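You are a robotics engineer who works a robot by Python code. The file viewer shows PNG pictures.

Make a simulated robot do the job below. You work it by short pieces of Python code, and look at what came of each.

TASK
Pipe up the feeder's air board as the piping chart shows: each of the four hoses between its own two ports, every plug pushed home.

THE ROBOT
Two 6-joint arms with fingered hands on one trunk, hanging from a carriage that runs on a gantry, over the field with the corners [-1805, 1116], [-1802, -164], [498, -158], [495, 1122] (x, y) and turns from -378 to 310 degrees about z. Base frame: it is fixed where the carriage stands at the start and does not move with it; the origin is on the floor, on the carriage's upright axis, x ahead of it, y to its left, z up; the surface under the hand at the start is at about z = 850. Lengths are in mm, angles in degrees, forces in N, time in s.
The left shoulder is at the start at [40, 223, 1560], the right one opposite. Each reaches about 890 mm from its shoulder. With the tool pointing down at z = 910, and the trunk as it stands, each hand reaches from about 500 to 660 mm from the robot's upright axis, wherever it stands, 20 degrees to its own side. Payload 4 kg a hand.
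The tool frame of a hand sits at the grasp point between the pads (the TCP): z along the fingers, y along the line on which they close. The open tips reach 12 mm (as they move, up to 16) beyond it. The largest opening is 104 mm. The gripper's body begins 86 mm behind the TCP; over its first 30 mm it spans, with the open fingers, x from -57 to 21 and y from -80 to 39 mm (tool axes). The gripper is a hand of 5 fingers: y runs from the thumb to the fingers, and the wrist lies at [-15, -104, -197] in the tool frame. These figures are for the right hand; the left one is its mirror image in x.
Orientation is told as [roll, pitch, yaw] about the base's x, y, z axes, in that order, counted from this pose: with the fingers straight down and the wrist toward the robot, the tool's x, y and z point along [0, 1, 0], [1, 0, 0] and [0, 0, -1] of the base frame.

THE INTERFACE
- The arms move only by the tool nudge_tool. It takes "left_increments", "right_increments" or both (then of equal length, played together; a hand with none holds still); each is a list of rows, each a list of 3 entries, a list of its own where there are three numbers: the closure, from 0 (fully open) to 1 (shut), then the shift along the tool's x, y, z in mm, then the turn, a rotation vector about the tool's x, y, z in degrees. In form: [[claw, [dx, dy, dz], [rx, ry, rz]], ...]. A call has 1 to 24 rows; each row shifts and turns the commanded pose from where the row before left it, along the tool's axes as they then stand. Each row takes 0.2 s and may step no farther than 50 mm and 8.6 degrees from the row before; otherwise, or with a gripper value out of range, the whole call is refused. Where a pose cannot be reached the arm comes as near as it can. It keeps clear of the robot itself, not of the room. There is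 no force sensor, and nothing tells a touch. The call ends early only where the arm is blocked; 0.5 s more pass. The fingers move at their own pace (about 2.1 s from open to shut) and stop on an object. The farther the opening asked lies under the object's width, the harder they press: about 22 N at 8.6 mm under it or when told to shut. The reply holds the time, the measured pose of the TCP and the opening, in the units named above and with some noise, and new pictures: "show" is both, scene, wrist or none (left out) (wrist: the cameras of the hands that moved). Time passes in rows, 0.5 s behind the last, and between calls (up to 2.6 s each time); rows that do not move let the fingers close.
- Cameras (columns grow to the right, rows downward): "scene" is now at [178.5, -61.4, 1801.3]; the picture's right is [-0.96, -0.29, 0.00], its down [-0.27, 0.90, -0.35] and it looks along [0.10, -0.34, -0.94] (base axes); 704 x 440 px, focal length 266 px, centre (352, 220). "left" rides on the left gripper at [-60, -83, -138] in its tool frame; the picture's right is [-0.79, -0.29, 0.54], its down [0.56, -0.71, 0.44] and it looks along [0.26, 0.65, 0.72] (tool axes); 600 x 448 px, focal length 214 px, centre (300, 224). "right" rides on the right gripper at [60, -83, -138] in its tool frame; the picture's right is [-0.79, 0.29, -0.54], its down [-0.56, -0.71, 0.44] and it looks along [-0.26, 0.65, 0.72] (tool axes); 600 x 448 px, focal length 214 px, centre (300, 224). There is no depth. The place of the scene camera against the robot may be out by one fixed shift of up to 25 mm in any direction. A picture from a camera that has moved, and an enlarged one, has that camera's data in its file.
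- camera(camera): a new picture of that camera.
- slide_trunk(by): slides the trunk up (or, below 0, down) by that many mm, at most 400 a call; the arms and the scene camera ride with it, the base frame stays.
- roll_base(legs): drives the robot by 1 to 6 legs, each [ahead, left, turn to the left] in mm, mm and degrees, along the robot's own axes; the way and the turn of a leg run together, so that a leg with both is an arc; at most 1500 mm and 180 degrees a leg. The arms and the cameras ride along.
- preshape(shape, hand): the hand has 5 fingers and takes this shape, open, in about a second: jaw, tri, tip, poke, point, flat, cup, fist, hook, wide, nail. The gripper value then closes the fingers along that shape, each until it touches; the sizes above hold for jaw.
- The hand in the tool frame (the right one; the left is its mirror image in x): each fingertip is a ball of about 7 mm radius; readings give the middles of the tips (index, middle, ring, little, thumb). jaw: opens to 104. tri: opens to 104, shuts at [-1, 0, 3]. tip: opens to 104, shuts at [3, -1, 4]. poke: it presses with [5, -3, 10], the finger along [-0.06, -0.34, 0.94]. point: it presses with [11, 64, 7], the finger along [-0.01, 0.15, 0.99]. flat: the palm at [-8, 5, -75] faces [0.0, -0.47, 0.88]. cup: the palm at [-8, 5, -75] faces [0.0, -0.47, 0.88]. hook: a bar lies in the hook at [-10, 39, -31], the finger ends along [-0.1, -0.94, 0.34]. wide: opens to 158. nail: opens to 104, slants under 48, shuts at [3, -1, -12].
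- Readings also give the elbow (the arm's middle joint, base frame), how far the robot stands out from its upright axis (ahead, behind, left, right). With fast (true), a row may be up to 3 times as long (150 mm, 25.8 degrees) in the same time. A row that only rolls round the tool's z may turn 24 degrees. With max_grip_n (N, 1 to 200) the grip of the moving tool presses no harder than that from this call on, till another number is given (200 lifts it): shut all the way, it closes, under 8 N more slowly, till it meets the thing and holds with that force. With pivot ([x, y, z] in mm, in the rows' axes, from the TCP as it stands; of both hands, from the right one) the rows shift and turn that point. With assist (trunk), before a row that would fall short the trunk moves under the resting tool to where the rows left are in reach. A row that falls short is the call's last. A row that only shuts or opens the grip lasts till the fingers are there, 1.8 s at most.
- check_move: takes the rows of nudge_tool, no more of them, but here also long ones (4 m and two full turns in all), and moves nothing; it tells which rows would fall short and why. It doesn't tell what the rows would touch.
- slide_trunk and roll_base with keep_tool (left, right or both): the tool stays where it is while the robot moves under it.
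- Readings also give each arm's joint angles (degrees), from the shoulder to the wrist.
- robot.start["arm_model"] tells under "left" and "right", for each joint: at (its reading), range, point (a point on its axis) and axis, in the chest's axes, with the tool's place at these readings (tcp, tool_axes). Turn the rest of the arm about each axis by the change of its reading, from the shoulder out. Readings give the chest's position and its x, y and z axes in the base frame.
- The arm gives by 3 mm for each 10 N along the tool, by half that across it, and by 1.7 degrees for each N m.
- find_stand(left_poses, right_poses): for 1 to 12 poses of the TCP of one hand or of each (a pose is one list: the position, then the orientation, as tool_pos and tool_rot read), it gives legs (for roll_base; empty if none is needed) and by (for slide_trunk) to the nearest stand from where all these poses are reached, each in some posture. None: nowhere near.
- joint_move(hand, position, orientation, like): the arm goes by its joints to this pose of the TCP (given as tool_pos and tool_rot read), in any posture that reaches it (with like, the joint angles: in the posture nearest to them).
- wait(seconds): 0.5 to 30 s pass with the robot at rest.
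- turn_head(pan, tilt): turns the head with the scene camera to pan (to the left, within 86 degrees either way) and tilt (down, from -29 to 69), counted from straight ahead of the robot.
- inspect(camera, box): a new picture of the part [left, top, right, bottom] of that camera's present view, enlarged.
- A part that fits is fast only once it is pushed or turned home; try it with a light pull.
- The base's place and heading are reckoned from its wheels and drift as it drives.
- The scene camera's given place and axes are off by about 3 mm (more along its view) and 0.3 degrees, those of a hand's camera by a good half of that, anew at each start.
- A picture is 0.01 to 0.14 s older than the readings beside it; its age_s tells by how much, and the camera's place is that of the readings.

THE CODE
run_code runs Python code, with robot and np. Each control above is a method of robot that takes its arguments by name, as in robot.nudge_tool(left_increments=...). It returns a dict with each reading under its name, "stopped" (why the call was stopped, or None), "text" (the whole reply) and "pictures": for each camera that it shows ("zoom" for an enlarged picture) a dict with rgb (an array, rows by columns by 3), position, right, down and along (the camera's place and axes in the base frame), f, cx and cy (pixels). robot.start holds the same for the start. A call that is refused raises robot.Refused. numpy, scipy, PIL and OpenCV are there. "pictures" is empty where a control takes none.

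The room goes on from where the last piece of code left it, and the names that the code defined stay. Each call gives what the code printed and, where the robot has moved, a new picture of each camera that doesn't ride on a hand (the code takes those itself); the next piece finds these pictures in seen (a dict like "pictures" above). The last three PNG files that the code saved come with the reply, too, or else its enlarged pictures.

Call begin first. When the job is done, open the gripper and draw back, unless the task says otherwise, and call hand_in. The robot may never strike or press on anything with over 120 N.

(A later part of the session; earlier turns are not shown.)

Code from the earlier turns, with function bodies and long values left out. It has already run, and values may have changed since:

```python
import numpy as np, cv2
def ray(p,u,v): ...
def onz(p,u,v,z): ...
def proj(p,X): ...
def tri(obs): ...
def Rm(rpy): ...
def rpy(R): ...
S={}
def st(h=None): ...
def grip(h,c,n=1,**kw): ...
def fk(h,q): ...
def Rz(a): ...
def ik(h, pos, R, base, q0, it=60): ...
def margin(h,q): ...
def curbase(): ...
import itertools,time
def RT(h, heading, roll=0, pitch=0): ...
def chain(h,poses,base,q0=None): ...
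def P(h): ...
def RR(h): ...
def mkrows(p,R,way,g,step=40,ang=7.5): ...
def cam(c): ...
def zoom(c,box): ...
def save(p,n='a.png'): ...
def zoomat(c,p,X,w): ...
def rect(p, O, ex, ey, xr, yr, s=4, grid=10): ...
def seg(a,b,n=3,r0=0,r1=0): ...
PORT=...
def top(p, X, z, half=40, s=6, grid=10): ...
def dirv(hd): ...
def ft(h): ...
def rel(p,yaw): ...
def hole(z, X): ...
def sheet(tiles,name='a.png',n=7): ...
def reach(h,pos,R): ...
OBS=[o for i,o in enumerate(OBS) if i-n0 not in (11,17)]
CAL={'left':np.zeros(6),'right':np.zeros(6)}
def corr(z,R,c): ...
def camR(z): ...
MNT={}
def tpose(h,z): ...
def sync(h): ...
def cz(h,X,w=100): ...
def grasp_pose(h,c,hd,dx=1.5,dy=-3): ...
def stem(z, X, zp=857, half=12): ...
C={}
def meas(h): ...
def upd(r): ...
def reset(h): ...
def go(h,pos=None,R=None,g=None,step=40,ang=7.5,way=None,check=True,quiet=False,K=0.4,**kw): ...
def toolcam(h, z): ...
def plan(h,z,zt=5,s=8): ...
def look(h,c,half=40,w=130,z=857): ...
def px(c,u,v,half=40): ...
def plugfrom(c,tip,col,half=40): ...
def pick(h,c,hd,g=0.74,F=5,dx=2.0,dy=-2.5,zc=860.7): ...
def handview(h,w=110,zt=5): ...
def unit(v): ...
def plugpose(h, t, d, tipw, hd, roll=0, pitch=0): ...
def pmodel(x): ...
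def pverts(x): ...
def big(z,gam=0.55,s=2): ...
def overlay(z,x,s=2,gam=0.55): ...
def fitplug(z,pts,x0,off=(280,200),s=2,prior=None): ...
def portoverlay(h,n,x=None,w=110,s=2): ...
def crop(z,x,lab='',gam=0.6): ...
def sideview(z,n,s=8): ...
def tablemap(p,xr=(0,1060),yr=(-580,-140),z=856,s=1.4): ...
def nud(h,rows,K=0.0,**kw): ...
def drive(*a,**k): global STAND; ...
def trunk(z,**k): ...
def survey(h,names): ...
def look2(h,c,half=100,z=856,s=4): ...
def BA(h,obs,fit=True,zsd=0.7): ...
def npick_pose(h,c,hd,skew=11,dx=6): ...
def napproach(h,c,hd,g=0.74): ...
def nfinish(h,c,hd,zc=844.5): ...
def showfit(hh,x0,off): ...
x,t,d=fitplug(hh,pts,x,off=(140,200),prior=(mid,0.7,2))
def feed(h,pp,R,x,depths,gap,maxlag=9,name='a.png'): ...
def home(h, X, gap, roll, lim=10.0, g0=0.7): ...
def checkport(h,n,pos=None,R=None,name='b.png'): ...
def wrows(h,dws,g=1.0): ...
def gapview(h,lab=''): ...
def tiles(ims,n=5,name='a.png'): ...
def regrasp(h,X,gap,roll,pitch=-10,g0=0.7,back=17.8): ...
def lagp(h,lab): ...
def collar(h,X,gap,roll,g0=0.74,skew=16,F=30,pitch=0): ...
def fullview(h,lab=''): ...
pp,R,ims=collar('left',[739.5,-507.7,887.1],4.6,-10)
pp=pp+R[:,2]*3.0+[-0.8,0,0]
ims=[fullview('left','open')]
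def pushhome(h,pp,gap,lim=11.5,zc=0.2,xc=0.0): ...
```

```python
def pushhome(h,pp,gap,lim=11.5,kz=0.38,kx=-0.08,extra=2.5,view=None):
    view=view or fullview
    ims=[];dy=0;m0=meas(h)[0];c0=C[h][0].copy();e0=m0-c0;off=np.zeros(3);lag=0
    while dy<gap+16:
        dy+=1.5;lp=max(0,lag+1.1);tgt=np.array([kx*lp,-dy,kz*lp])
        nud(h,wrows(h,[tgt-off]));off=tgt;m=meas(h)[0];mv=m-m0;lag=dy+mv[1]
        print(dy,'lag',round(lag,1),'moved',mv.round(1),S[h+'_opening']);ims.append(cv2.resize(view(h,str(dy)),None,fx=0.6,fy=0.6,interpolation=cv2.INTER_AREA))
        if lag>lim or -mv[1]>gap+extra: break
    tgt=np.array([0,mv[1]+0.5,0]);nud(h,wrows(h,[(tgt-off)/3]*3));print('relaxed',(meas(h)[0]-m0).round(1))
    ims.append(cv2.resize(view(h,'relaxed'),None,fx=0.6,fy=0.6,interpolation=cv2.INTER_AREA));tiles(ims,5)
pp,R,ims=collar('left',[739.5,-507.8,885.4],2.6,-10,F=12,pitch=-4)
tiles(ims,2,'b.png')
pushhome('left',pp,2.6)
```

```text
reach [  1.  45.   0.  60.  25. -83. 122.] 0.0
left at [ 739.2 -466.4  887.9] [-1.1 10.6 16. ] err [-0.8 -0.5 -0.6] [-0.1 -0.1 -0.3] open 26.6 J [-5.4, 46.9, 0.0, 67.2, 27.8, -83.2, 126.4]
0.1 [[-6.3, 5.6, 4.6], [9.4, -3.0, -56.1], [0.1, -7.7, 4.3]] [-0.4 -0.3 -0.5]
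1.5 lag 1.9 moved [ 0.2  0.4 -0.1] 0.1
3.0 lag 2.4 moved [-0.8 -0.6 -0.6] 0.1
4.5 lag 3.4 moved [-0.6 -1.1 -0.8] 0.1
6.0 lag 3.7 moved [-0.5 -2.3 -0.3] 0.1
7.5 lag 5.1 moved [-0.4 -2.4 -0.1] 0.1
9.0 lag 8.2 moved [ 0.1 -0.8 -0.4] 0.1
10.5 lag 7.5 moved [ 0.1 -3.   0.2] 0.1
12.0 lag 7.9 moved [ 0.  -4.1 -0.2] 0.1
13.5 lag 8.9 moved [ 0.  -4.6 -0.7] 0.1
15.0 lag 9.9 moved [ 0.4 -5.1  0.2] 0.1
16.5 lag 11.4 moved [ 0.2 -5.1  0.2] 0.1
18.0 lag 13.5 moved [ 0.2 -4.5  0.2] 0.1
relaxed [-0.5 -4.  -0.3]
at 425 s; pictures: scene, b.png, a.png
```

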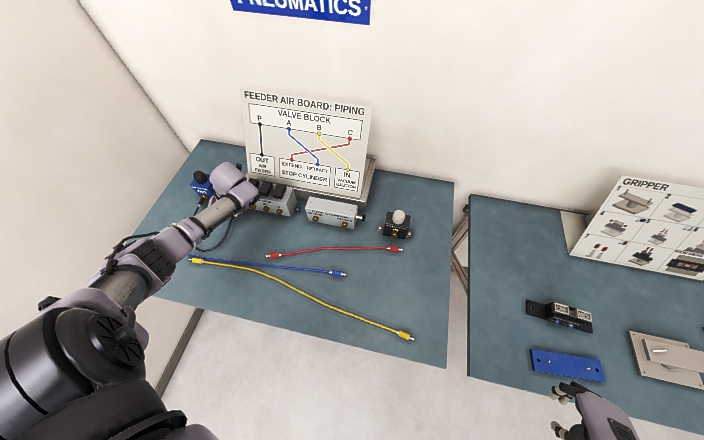

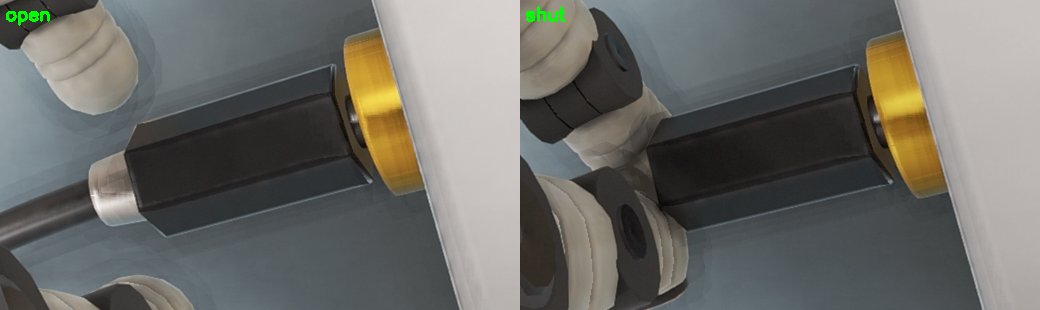

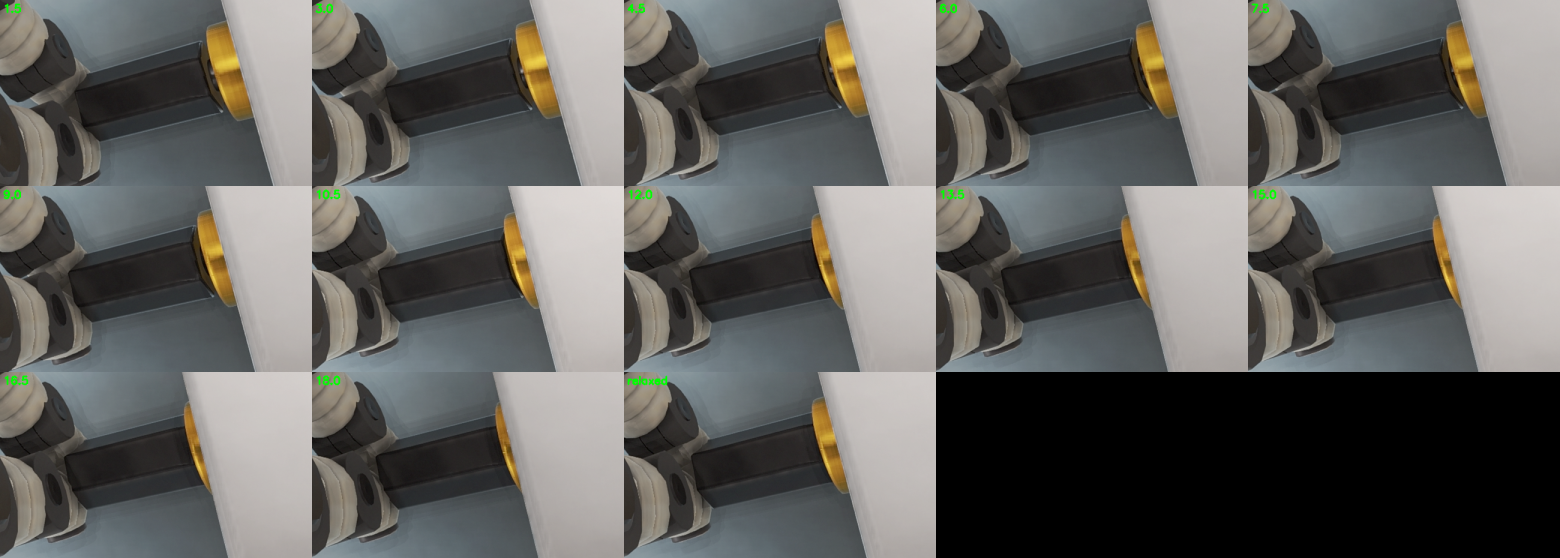

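```python
grip('left',0.72,n=3)
go('left',C['left'][0]-R[:,2]*35+[0,12,0],R,step=8,quiet=True)
checkport('left','P',[738,-445,925],RT('left',-90,-12,-5))
```

```text
at 429 s; pictures: scene, b.png
```

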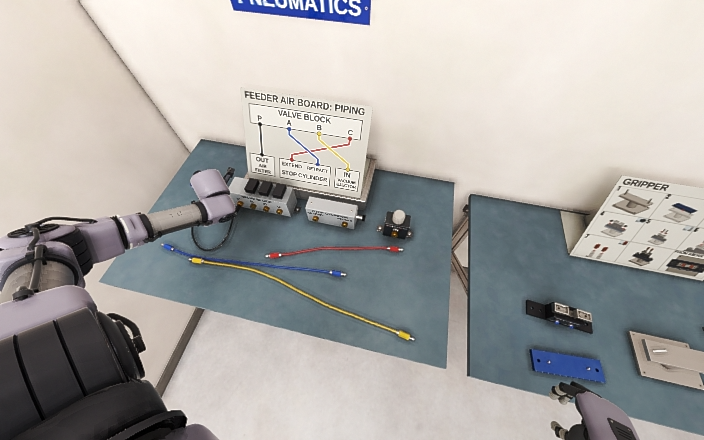

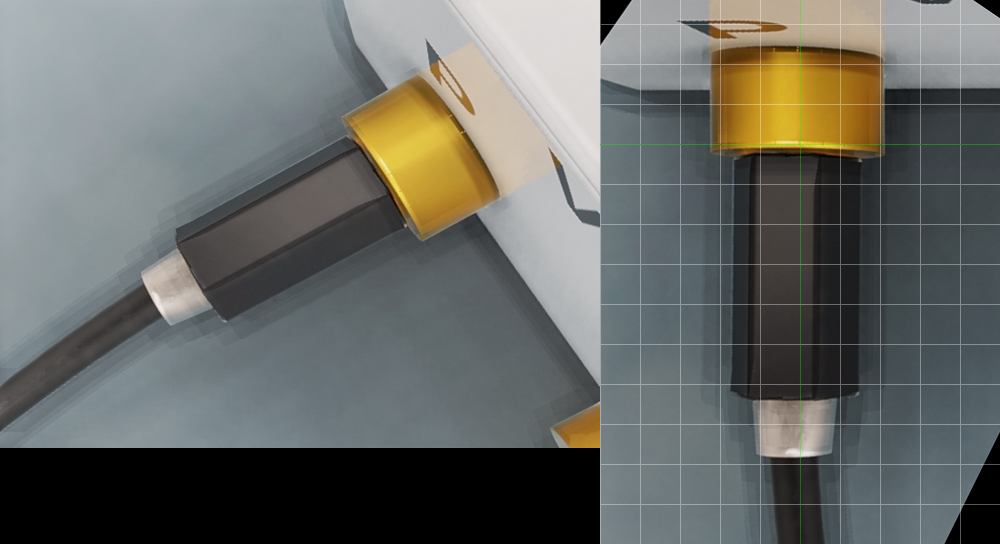

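```python
def edgeon(h,n,roll,dz=38,hd=-90,pitch=-8):
    R=RT(h,hd,roll,pitch);X=np.array(PORT[n]);cm=R@MNT[h][0]
    p=np.array([X[0],X[1]+0.7-cm[1],X[2]+dz]);go(h,p,R,step=20,quiet=True)
    z=cz(h,X+[0,2,0],100);print('camera',z['position'].round(1))
    return rect(z,X,[-1,0,0],[0,1,0],(-15,15),(-8,14),s=20,grid=0)
save(edgeon('left','P',-12))
go('left',[560,-400,1000],RT('left',-140,0),step=30)
go('left',[450,-330,1040],RT('left',-170,0),step=30)
ps=cam('scene');zs=zoomat('scene',ps,[550,-380,860],330);save(tablemap(zs),'b.png')
```

```text
camera [ 690.7 -509.7 1083.1]
left at [ 561.  -399.  1000.3] [ -0.1  -0.3 -49.9] err [1.  1.  0.3] [-0.3 -0.1  0.1] open 28.7 J [-30.5, 46.1, 0.0, 121.9, 1.4, -87.4, 97.7]
left at [ 450.2 -331.5 1041.6] [ -0.1   0.1 -80. ] err [ 0.2 -1.5  1.6] [ 0.1  0.1 -0. ] open 28.7 J [-27.5, 19.6, 0.0, 138.1, -12.1, -86.5, 53.1]
at 433 s; pictures: scene, a.png, b.png
```

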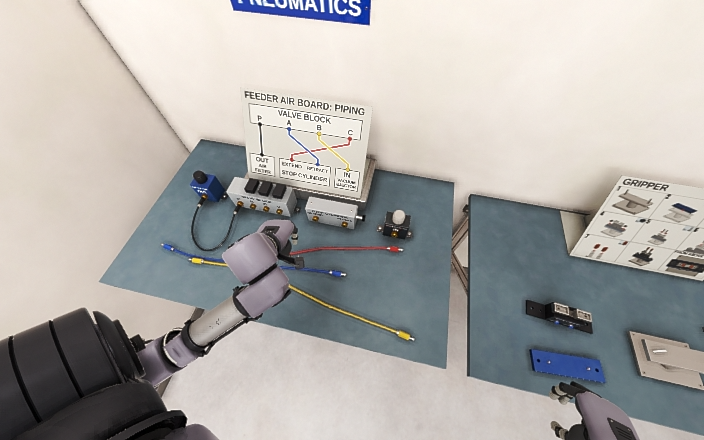

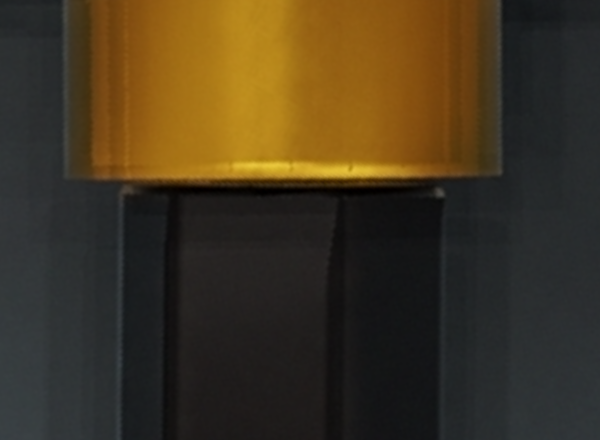

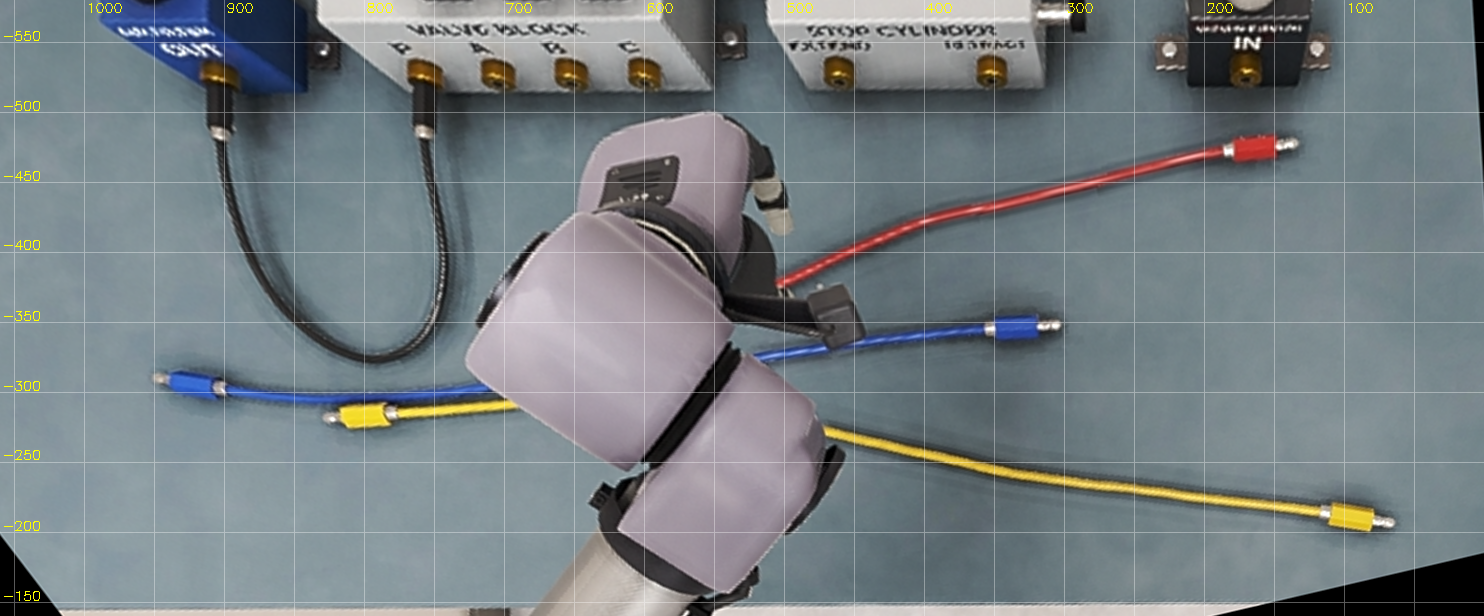

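```python
def sweep(h,a,b,hda,hdb=None,z=862.8,g=0.8):
    hdb=hda if hdb is None else hdb
    if S[h+'_shape']!='tri': upd(robot.preshape(shape='tri',hand=h));grip(h,g,n=4)
    go(h,[*a,895],RT(h,hda),g=g,step=30,quiet=True);go(h,[*a,z],step=8,K=0)
    go(h,[*b,z],RT(h,hdb),step=10,K=0)
    bk=np.array(b)-8*unit(np.array(b)-a)
    go(h,[*bk,z+1],step=10,K=0,quiet=True);go(h,[*bk,905],step=15,quiet=True)
sweep('left',[515,-380],[520,-415],-160,-172)
go('left',[330,-440,940],RT('left',-170),step=30,quiet=True)
save(look2('left',[260,-440]))
```

```text
left at [ 514.  -380.6  861.5] [  0.   -0.  -70.1] err [-1.  -0.6 -1.3] [-0.  -0.  -0.1] open 20.5 J [-24.7, 21.0, 0.0, 99.5, -16.5, -56.9, 71.1]
left at [ 520.3 -414.9  862.7] [  0.2   0.  -81.9] err [ 0.3  0.1 -0.1] [ 0.1 -0.2  0.1] open 21.2 J [-22.8, 26.8, 0.0, 96.1, -7.2, -48.9, 59.7]
at 444 s; pictures: scene, a.png
```

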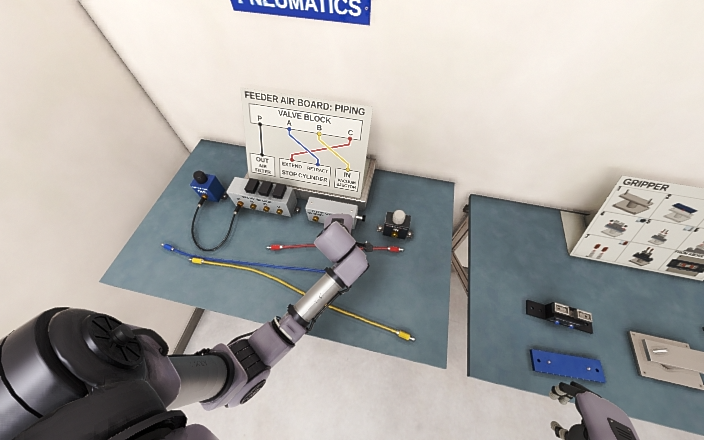

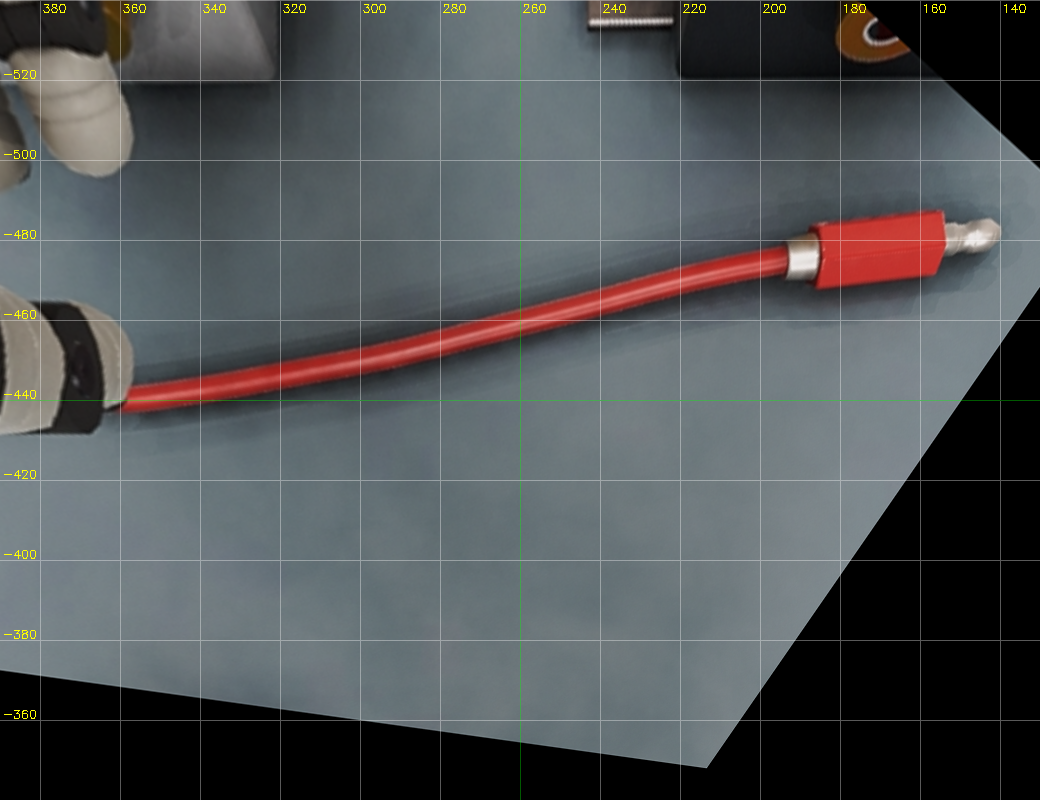

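```python
sweep('left',[250,-462],[250,-420],-167,-178)
go('left',way=[([330,-380,1020],RT('left',170)),rel([420,260,-400],0)],step=30)
trunk(1500)
drive(440,320,-122);drive(440,320,-90)
upd(robot.turn_head(pan=8,tilt=58))
ps=cam('scene');zs=zoomat('scene',ps,[550,-380,860],330);save(tablemap(zs),'b.png')
```

```text
left at [ 249.5 -461.8  862.7] [ -0.1  -0.2 -77.1] err [-0.5  0.2 -0.1] [-0.1  0.  -0.1] open 21.2 J [10.0, -7.1, 0.0, 70.1, -38.8, -57.3, 59.3]
left at [ 250.  -418.5  862.6] [ -0.1   0.1 -87.9] err [ 0.   1.5 -0.2] [0.1 0.2 0.1] open 21.4 J [2.0, -9.1, 0.0, 80.8, -34.5, -54.1, 45.2]
left at [ 287.4 -364.7 1039.5] [   0.3   -0.2 -122.1] err [ 1.1  0.  -0.8] [-0.3 -0.1 -0.2] open 21.4 J [-5.0, -3.2, 0.0, 128.0, -2.5, -85.7, -2.3]
chest [286.9, 128.7, 1498.1]
left [442.9, -175.5, 1099.3] [0.1, -0.2, -122.0] open 21.4 J [-4.9, -3.2, 0.0, 128.3, -2.5, -86.2, -2.1] elb [595.1, 177.1, 1150.9]
right [-14.9, 74.6, 1118.9] [-0.1, 0.0, -102.6] open 34.6 J [2.1, 7.0, 0.0, 125.9, 17.2, -91.5, -11.2] elb [174.4, 389.7, 1152.1]
base [442.4, 319.8, -122.0] chest [443.0, 318.2, 1498.7] t 454.8
left [703.2, -99.6, 1099.9] [0.1, -0.1, -90.1] open 21.4 J [-4.9, -3.1, 0.0, 128.3, -2.4, -86.1, -2.0] elb [647.7, 276.9, 1153.9]
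right [183.6, -131.5, 1117.9] [-0.2, 0.0, -70.7] open 34.6 J [2.2, 7.0, 0.0, 125.8, 17.2, -91.6, -11.3] elb [176.4, 234.5, 1157.9]
base [446.1, 319.4, -89.9] chest [442.9, 318.2, 1498.7] t 456.8
at 458 s; pictures: scene, b.png
```

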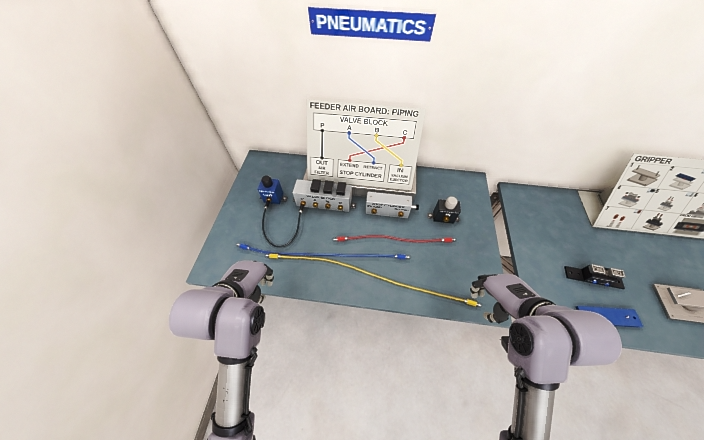

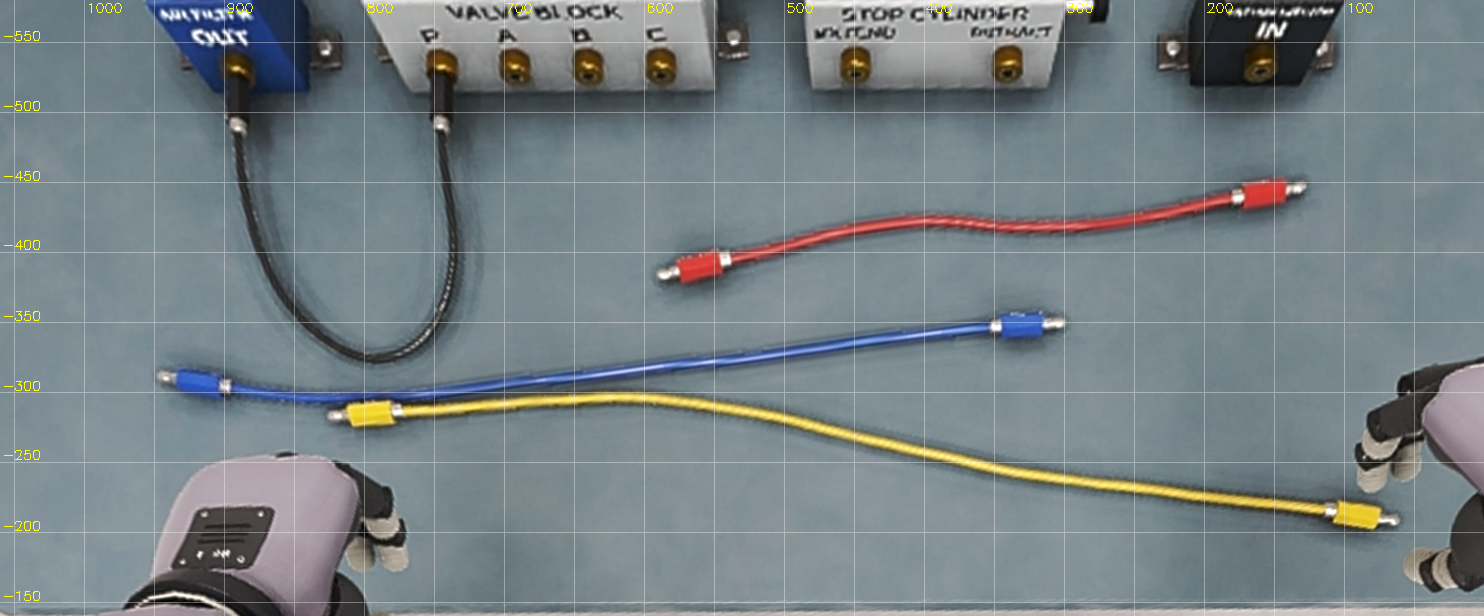

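```python
tR=np.array([35.5,-11.5,-13.]);dR=unit([1,-0.33,-0.06])
def jobposes(h,c,hd,X,roll):
    p,R=npick_pose(h,c,hd);t_,d_=(tR,dR) if h=='right' else (tR*[-1,1,1],dR*[-1,1,1])
    return [(p+[0,0,845],R),plugpose(h,t_,d_,np.array(X)+[0,60,0],(hd-90)/2,roll/2),plugpose(h,t_,d_,np.array(X)+[0,36,0],-90,roll),plugpose(h,t_,d_,np.array(X)+[0,-26,0],-90,roll)]
for nm,c,hd,X,roll in [('red',[560,-393],15,PORT['C'],20),('blue',[920,-311],-8,PORT['A'],22),('yel',[795,-270],3,PORT['B'],10)]:
    res=[]
    for base in itertools.product([492],[60,110,160],[-50,-40,-30,-20],[1400,1450,1500,1550]):
        o=chain('right',jobposes('right',c,hd,X,roll),base,[10,0,0,70,-30,-55,70])
        if o: res.append((round(min(x_[1] for x_ in o)),base,[round(x_[1]) for x_ in o],o[0][0].round(),o[2][0].round(),o[3][0][3].round()))
    res.sort(key=lambda x_:-x_[0]);print(nm)
    for r_ in res[:7]: print(r_)
```

```text
red
(19, (492, 60, -40, 1550), [20, 21, 19, 24], array([-13.,  -3.,   0.,  67., -50., -37.,  81.]), array([ 15.,   3.,   0.,  56.,   4., -92., 153.]), np.float64(36.0))
(18, (492, 160, -30, 1500), [36, 25, 18, 27], array([-15.,  13.,   0.,  79., -27., -47.,  77.]), array([ 15.,  21.,   0.,  60.,  22., -97., 154.]), np.float64(29.0))
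(17, (492, 110, -30, 1550), [30, 31, 17, 25], array([-15.,   7.,   0.,  68., -40., -40.,  87.]), array([ 12.,  16.,   0.,  57.,  18., -90., 155.]), np.float64(31.0))
(16, (492, 110, -40, 1500), [24, 25, 16, 25], array([-11.,   1.,   0.,  78., -36., -46.,  67.]), array([ 19.,   8.,   0.,  60.,   7., -99., 151.]), np.float64(37.0))
(13, (492, 60, -50, 1500), [13, 13, 17, 22], array([-10., -10.,   0.,  76., -46., -41.,  60.]), array([ 20.,  -5.,   0.,  58.,  -7., -98., 148.]), np.float64(38.0))
(13, (492, 110, -30, 1500), [31, 21, 13, 20], array([-20.,   8.,   0.,  83., -33., -48.,  79.]), array([   7.,   18.,    0.,   72.,   21., -101.,  159.]), np.float64(56.0))
(12, (492, 60, -40, 1500), [19, 20, 12, 17], array([-17.,  -4.,   0.,  82., -42., -45.,  69.]), array([  11.,    4.,    0.,   71.,    4., -103.,  153.]), np.float64(56.0))
blue
(7, (492, 160, -20, 1450), [16, 10, 7, 18], array([ 36.,  -7.,   0.,  22., -46., -69., 114.]), array([  13.,   28.,    0.,   69.,   33., -103.,  165.]), np.float64(47.0))
(3, (492, 160, -30, 1400), [8, 5, 3, 12], array([ 42., -15.,   0.,  19., -52., -71., 111.]), array([  25.,   17.,    0.,   67.,   19., -112.,  159.]), np.float64(45.0))
(1, (492, 110, -20, 1450), [12, 6, 1, 9], array([ 32., -11.,   0.,  30., -49., -74., 115.]), array([   6.,   25.,    0.,   81.,   32., -106.,  171.]), np.float64(66.0))
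(0, (492, 160, -20, 1400), [15, 0, 1, 9], array([ 30.,  -8.,   0.,  43., -44., -80., 104.]), array([  10.,   32.,    0.,   81.,   39., -110.,  171.]), np.float64(63.0))
yel
(5, (492, 110, -30, 1500), [5, 20, 13, 10], array([  8., -18.,   0.,  51., -63., -62., 102.]), array([  22.,   11.,    0.,   51.,    6., -102.,  159.]), np.float64(12.0))
(5, (492, 110, -20, 1500), [11, 16, 5, 14], array([  3., -12.,   0.,  61., -54., -67., 102.]), array([   9.,   21.,    0.,   65.,   22., -105.,  167.]), np.float64(46.0))
(5, (492, 160, -20, 1450), [15, 10, 5, 13], array([  3.,  -8.,   0.,  72., -47., -73.,  92.]), array([  12.,   28.,    0.,   67.,   26., -110.,  165.]), np.float64(43.0))
(4, (492, 60, -20, 1550), [8, 23, 4, 11], array([  6., -15.,   0.,  44., -62., -61., 116.]), array([  8.,  15.,   0.,  60.,  16., -98., 168.]), np.float64(42.0))
(1, (492, 110, -30, 1450), [2, 11, 1, 9], array([  5., -21.,   0.,  65., -61., -67.,  92.]), array([  19.,   12.,    0.,   66.,    8., -114.,  160.]), np.float64(47.0))
(0, (492, 60, -30, 1500), [0, 18, 8, 14], array([  5., -23.,   0.,  51., -69., -63., 105.]), array([  15.,    7.,    0.,   63.,    5., -107.,  163.]), np.float64(47.0))
(0, (492, 60, -20, 1500), [5, 14, 0, 6], array([  0., -18.,   0.,  61., -60., -67., 105.]), array([   4.,   17.,    0.,   75.,   20., -108.,  172.]), np.float64(62.0))
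at 458 s; pictures: none, as the robot has not moved
```

```python
go('left',*rel([360,260,-440],0))
drive(440,320,-33);drive(492,150,-33)
upd(robot.turn_head(pan=-45,tilt=62))
def resurvey(h,poses,names):
    T=[];n0=len(OBS)
    for pos,R in poses:
        try: go(h,pos,R,quiet=True)
        except Exception as e: print('skip',str(e)[:200]);continue
        v,t_=survey(h,names);T+=t_
    sheet(T,n=8)
    new=OBS[n0:];out={}
    for n in names:
        o=[(corr(k['z'],k['R'],CAL[h]),*k['uv']) for k in new if k['n']==n]
        if len(o)>=2:
            X,rs=tri(o);pz=np.array([onz(*k,887.1) for k in o]);out[n]=np.median(pz,0)
            print(n,len(o),'tri',X.round(1),'at z=887.1',pz.mean(0).round(1),'sd',pz.std(0).round(1),'median',out[n].round(1))
    return out
poses=[([640,-370,980],RT('right',10,0)),([560,-390,940],RT('right',0,0)),([540,-400,930],RT('right',-20,10)),([580,-390,940],RT('right',-45,15)),([540,-385,950],RT('right',-30,0,-10)),([520,-410,930],RT('right',10,10))]
out=resurvey('right',poses,['A','B','C'])
```

```text
left at [ 704.   -42.9 1057.5] [  0.2  -0.2 -90.1] err [ 0.4 -1.5 -1.2] [-0.2 -0.2 -0.2] open 21.4 J [-18.1, -3.4, 0.0, 131.5, -2.1, -76.1, -2.4]
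left [880.8, 340.5, 1058.6] [0.1, -0.2, -33.5] open 21.4 J [-18.1, -3.5, 0.0, 131.5, -2.1, -76.1, -2.4] elb [515.2, 510.5, 1161.3]
right [669.2, -143.1, 1119.1] [0.0, 0.0, -13.9] open 34.6 J [2.2, 6.9, 0.0, 125.8, 17.1, -91.6, -11.3] elb [362.2, 55.3, 1158.0]
base [435.4, 320.5, -33.5] chest [437.4, 318.8, 1498.6] t 462.6
left [937.0, 169.8, 1058.1] [0.2, -0.2, -33.3] open 21.4 J [-18.0, -3.6, 0.0, 131.5, -2.2, -76.2, -2.5] elb [570.7, 337.2, 1160.4]
right [726.3, -313.5, 1118.6] [0.0, -0.1, -13.9] open 34.6 J [2.1, 7.0, 0.0, 125.9, 17.3, -91.5, -11.2] elb [417.6, -118.5, 1156.1]
base [491.6, 148.9, -33.3] chest [492.9, 150.3, 1498.7] t 464.4
A 3 tri [ 689.7 -508.6  887.5] at z=887.1 [ 689.8 -509.   887.1] sd [0.2 0.1 0. ] median [ 689.8 -509.   887.1]
B 5 tri [ 639.2 -508.7  887.8] at z=887.1 [ 639.3 -509.2  887.1] sd [0.6 0.5 0. ] median [ 639.6 -509.1  887.1]
C 5 tri [ 589.4 -508.8  887.9] at z=887.1 [ 589.3 -509.4  887.1] sd [0.6 0.5 0. ] median [ 589.4 -509.3  887.1]
at 474 s; pictures: scene, a.png
```

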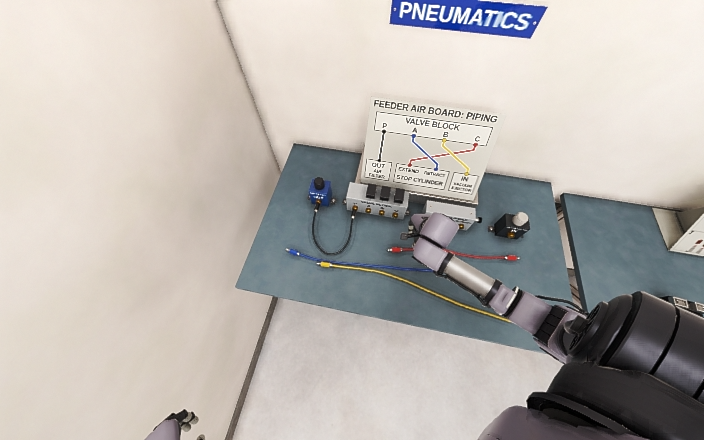

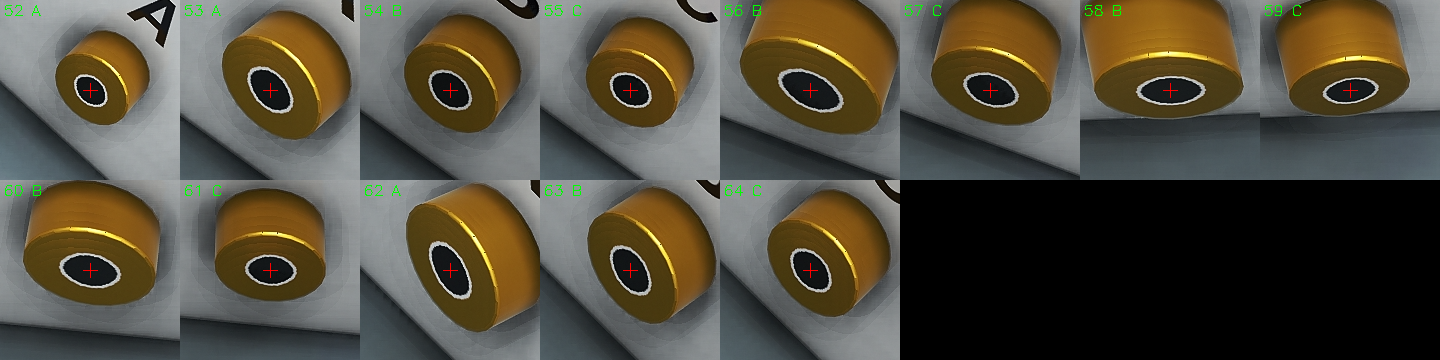

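```python
PORT.update(A=[689.6,-509,887.2],B=[639.4,-509.1,887.2],C=[589.3,-509.2,887.2])
go('right',[520,-405,915],RT('right',5,0))
c=[565,-391];save(look('right',c))
```

```text
right at [ 520.4 -404.6  914.8] [ -0.1   0.2 -85.2] err [ 0.4  0.4 -0.2] [ 0.2  0.1 -0.2] open 34.6 J [-21.4, 17.8, 0.0, 97.4, -18.1, -57.6, 68.6]
at 475 s; pictures: scene, a.png
```

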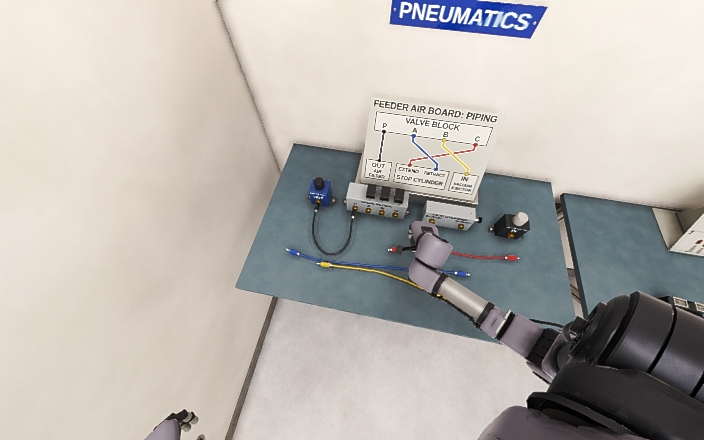

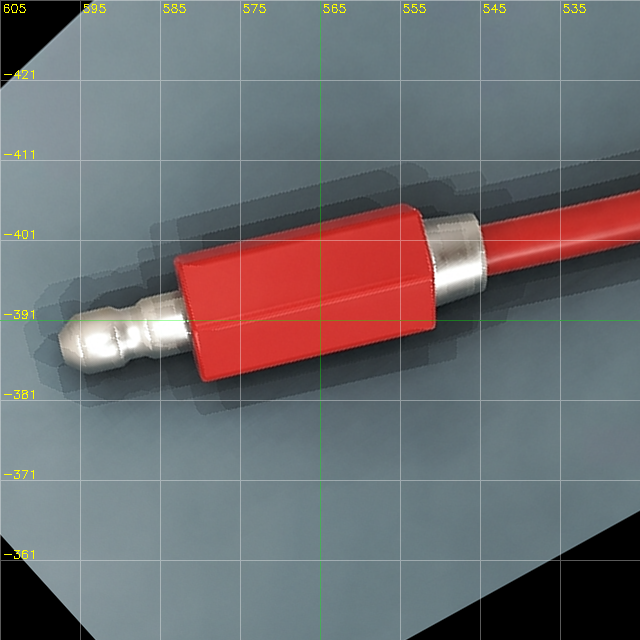

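```python
c,hd=plugfrom(c,(60,347),(486,250));print(c,hd)
im=napproach('right',c,hd)
nfinish('right',c,hd)
```

```text
length 54.6
[ 566.786 -394.619] 12.827516862230244
right at [ 561.9 -396.9  873.6] [ -0.1   0.1 -88.1] err [ 1.  -0.6 -1.4] [0.1 0.1 0.1] open 26.6 J [-13.5, 9.8, 0.0, 85.2, -26.8, -54.2, 71.3]
right at [ 561.6 -395.4  844.9] [ -0.1   0.1 -88.1] err [0.7 0.9 0.4] [0.1 0.1 0.1] open 26.7 J [-11.8, 9.1, 0.0, 77.7, -29.5, -48.9, 74.6]
11.2 [[7.1, 10.4, -11.8], [-10.5, -4.0, -54.6], [0.2, -15.9, -13.2]]
10.9 [[6.6, 9.4, -13.2], [-9.8, -2.6, -56.1], [0.2, -15.9, -13.2]]
9.0 [[6.1, 9.2, -12.0], [-9.8, -2.4, -58.6], [-0.9, -15.2, -13.3]]
7.6 [[6.1, 9.2, -12.0], [-9.8, -2.4, -58.6], [0.3, -13.8, -13.4]]
at 486 s; pictures: scene, a.png
```

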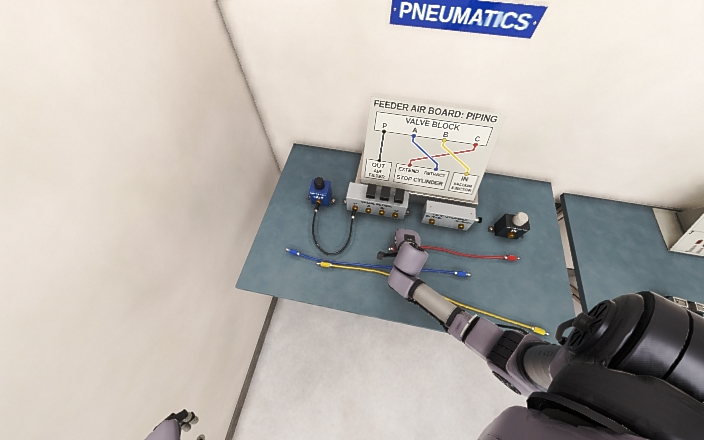

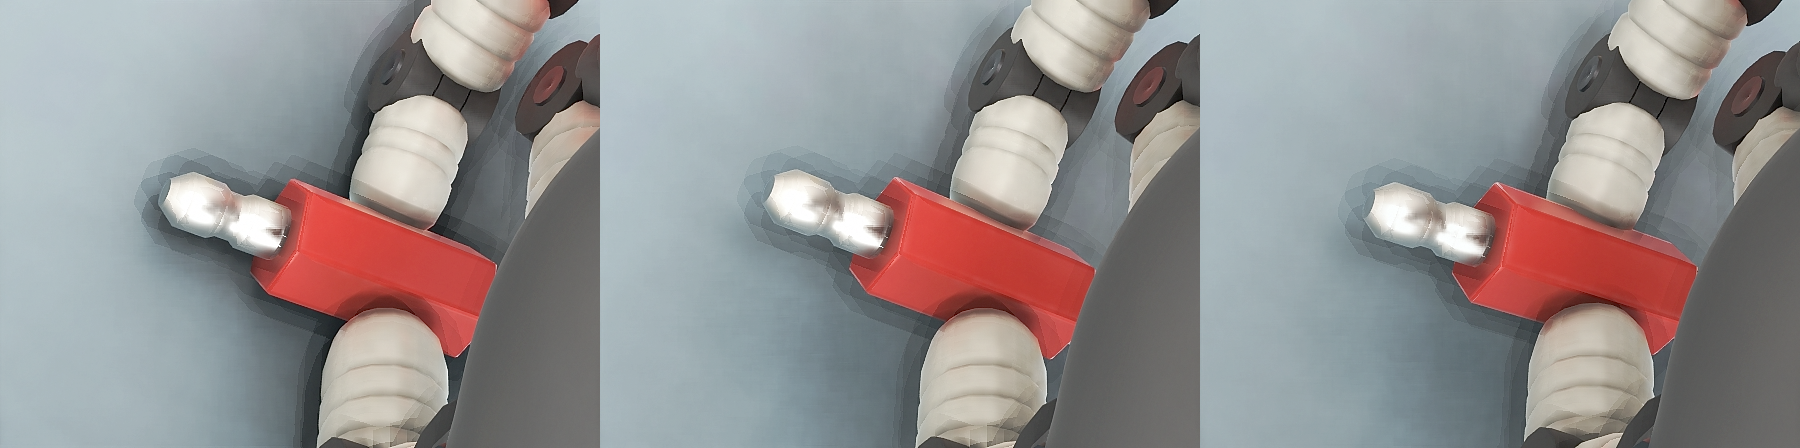

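```python
t,d=np.array([35.5,-9.5,-13.5]),unit([1,-0.28,-0.04])
X=np.array(PORT['C'])
way=[plugpose('right',t,d,tp,hd_,ro) for tp,hd_,ro in [([610,-415,885],0,0),([612,-450,888],-45,10),([598,-468,888],-75,17),(X+[0,36,0],-90,20)]]
go('right',way=way,step=15,ang=5);print(ft('right'))
hh=handview('right',zt=-12)
x0=np.array([20,-6,-13,-17,3,45])
save(showfit(hh,x0,(260,200)))
```

```text
right at [ 593.6 -436.3  877.7] [ -7.9  19.1 163.4] err [-0.3 -0.3  1.7] [ 0.  -0.2 -0. ] open 7.8 J [15.8, 16.8, 0.0, 60.9, 14.8, -96.9, 151.3]
[[6.1, 9.2, -12.0], [-9.8, -2.4, -58.6], [0.3, -13.8, -13.4]]
at 492 s; pictures: scene, a.png
```

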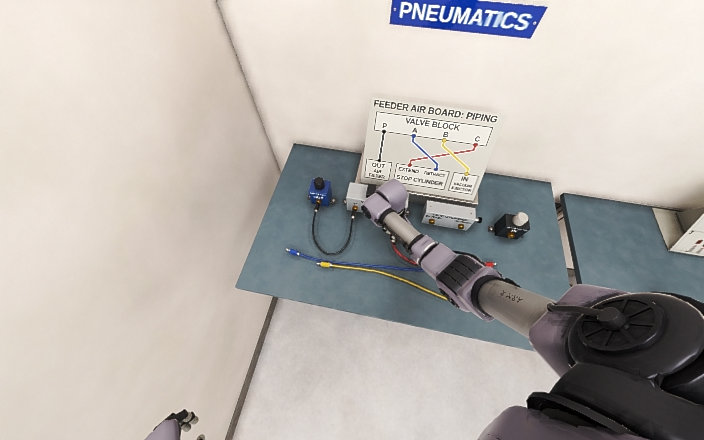

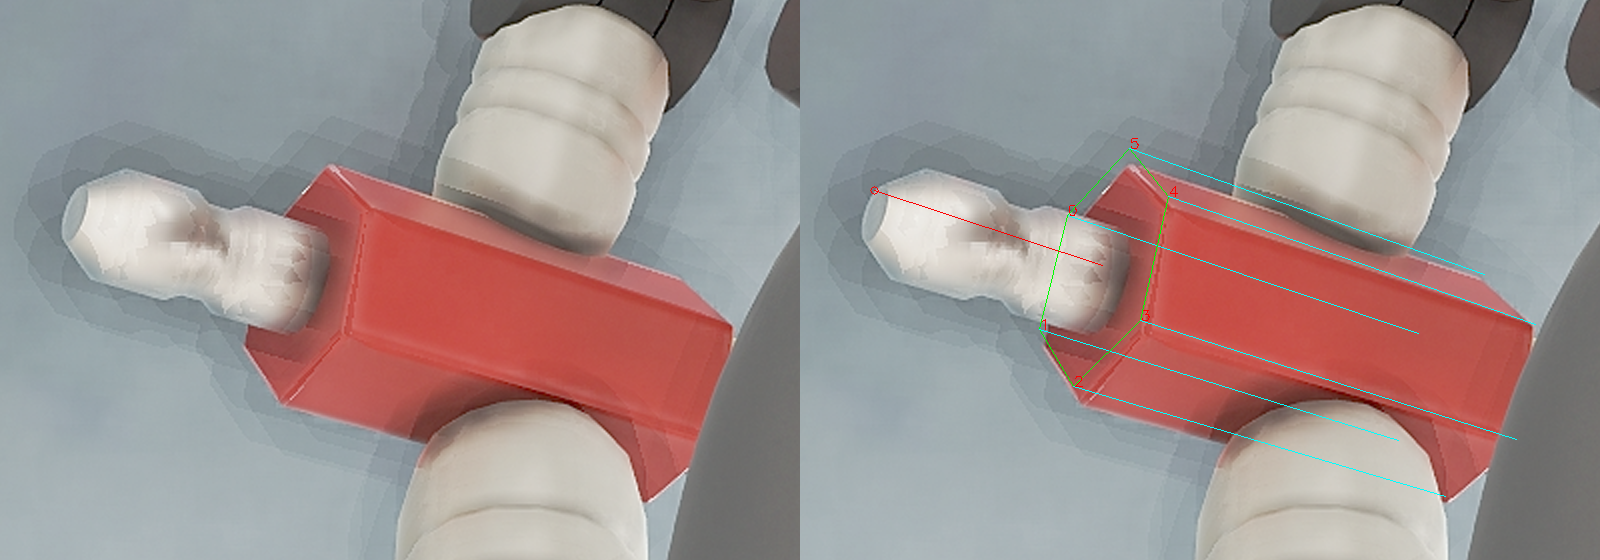

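```python
pts=dict(F5=(331,165),F4=(368,211),F3=(347,336),F2=(282,405),F1=(244,344),T=(75,214),B5=(682,279),B4=(732,326),B2=(648,504))
def lineup(h,n,pts,x0,off,roll,hd=-90,gap=34):
    global x,t,d,pp,R
    mid=(np.array(S[h+'_fingertips'][0])+S[h+'_fingertips'][4])/2
    x,t,d=fitplug(hh,pts,x0,off=off,prior=(mid,0.7,2))
    pp,R=plugpose(h,t,d,np.array(PORT[n])+[0,gap,0],hd,roll)
    q,e,_=ik(h,pp+[0,-gap-27,0],R,curbase(),S[h+'_joint angles']);print('end of push',q.round(),round(e,1))
    go(h,pp+[0,3,0],R,step=8,ang=3,quiet=True);go(h,pp+[0,1.5,0],R,step=8,ang=3,quiet=True);go(h,pp,R,step=8,ang=3)
    im,z=portoverlay(h,n,x,w=135);save(im);print('camera',z['position'])
lineup('right','C',pts,x0,(260,200),20)
```

```text
fit [ 19.24  -6.67 -12.54 -18.54   3.35  45.85] sd [0.22 0.4  0.65 0.27 0.46 0.6 ] rms 0.97 tip [ 34.66 -11.84 -13.49] dir [ 0.946 -0.317 -0.058]
end of push [ 35.  20.   0.  26.  14. -85. 143.] 0.1
right at [ 592.9 -437.1  876.4] [ -9.9  18.6 160.7] err [-0.2  0.8 -0.1] [-0.1 -0.2  0.2] open 7.8 J [17.2, 17.5, 0.0, 58.7, 17.2, -97.5, 152.0]
camera [ 602.679 -527.828 1023.193]
at 494 s; pictures: scene, a.png
```

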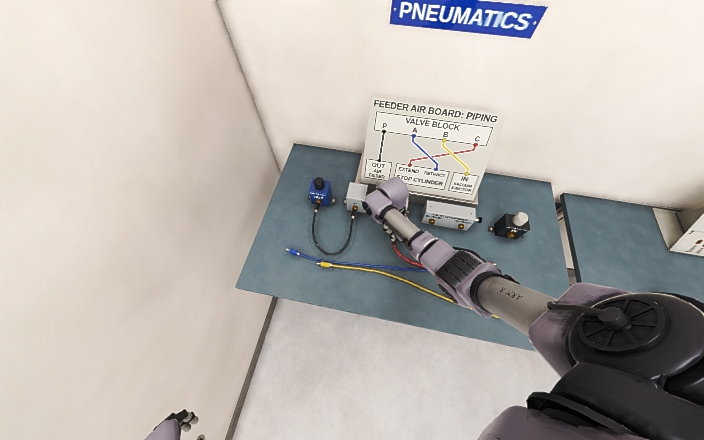

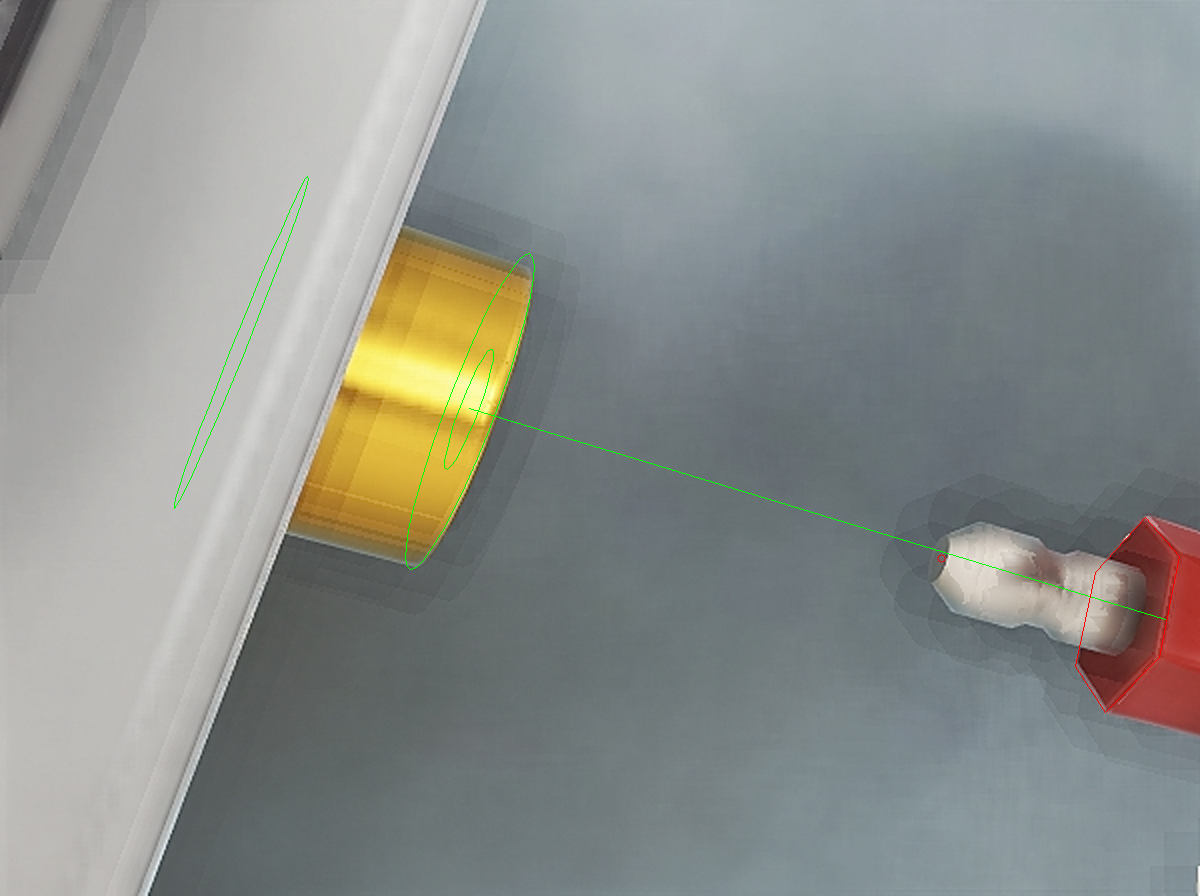

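```python
def feed2(h,pp,R,gap=34,lim=10.5,kz=0.38,kx=-0.07,dmax=18.5,F=20):
    go(h,pp+[0,-(gap-4),0],R,step=6,K=0,quiet=True)
    p0_=pp+[0,-gap,0];dp=-4;lag=0;firm=False;ims=[];hist=[]
    while dp<32:
        dp+=2;lp=max(0,lag+(0.9 if dp>4 else 0))
        go(h,p0_+[kx*lp,-dp,kz*lp],R,step=4,K=0,quiet=True,check=False)
        mv=meas(h)[0]-p0_;depth=-mv[1];lag=dp-depth
        print(dp,'depth %.1f lag %.1f  dx %.1f dz %.1f'%(depth,lag,mv[0],mv[2]),S[h+'_opening'])
        if dp%4==0: ims.append(cv2.resize(crop(handview(h,zt=-12),x,'%g'%dp),None,fx=0.6,fy=0.6,interpolation=cv2.INTER_AREA))
        if depth<3.5 and lag>3.5: print('blocked at the mouth');break
        if depth>8 and not firm: grip(h,1.0,n=3,max_grip_n=F);firm=True
        if lag>lim or depth>dmax: break
    go(h,p0_+[0,-(depth-0.5),0],R,step=3,K=0,quiet=True,check=False);print('relaxed',(meas(h)[0]-p0_).round(1))
    tiles(ims,4)
    return depth
def letgo(h,g=0.72):
    grip(h,g,n=3);p_,R_=C[h];go(h,p_-R_[:,2]*38+[0,15,0],R_,step=8,quiet=True)
dep=feed2('right',pp,R)
```

```text
-2 depth -1.4 lag -0.6  dx 0.5 dz 0.2 8.1
0 depth -1.2 lag 1.2  dx 0.8 dz -0.2 8.1
2 depth 1.4 lag 0.6  dx -0.7 dz 0.0 8.0
4 depth 2.5 lag 1.5  dx 0.2 dz -0.4 8.0
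6 depth 3.6 lag 2.4  dx 0.5 dz -0.6 8.0
8 depth 4.1 lag 3.9  dx -1.2 dz -0.0 8.0
10 depth 4.2 lag 5.8  dx -1.2 dz 0.3 8.0
12 depth 6.8 lag 5.2  dx -1.9 dz 1.0 7.8
14 depth 8.3 lag 5.7  dx -0.7 dz 0.3 7.8
16 depth 9.3 lag 6.7  dx -0.5 dz -0.9 6.9
18 depth 10.6 lag 7.4  dx -0.3 dz -1.7 6.8
20 depth 12.2 lag 7.8  dx -0.6 dz -0.9 6.8
22 depth 12.6 lag 9.4  dx -0.7 dz -0.8 6.6
24 depth 14.2 lag 9.8  dx -0.5 dz -1.5 6.5
26 depth 16.6 lag 9.4  dx -0.6 dz -0.7 6.2
28 depth 17.7 lag 10.3  dx 0.1 dz -0.9 6.2
30 depth 19.6 lag 10.4  dx -0.1 dz -0.6 5.7
relaxed [ -0.1 -17.9  -0.8]
at 510 s; pictures: scene, a.png
```

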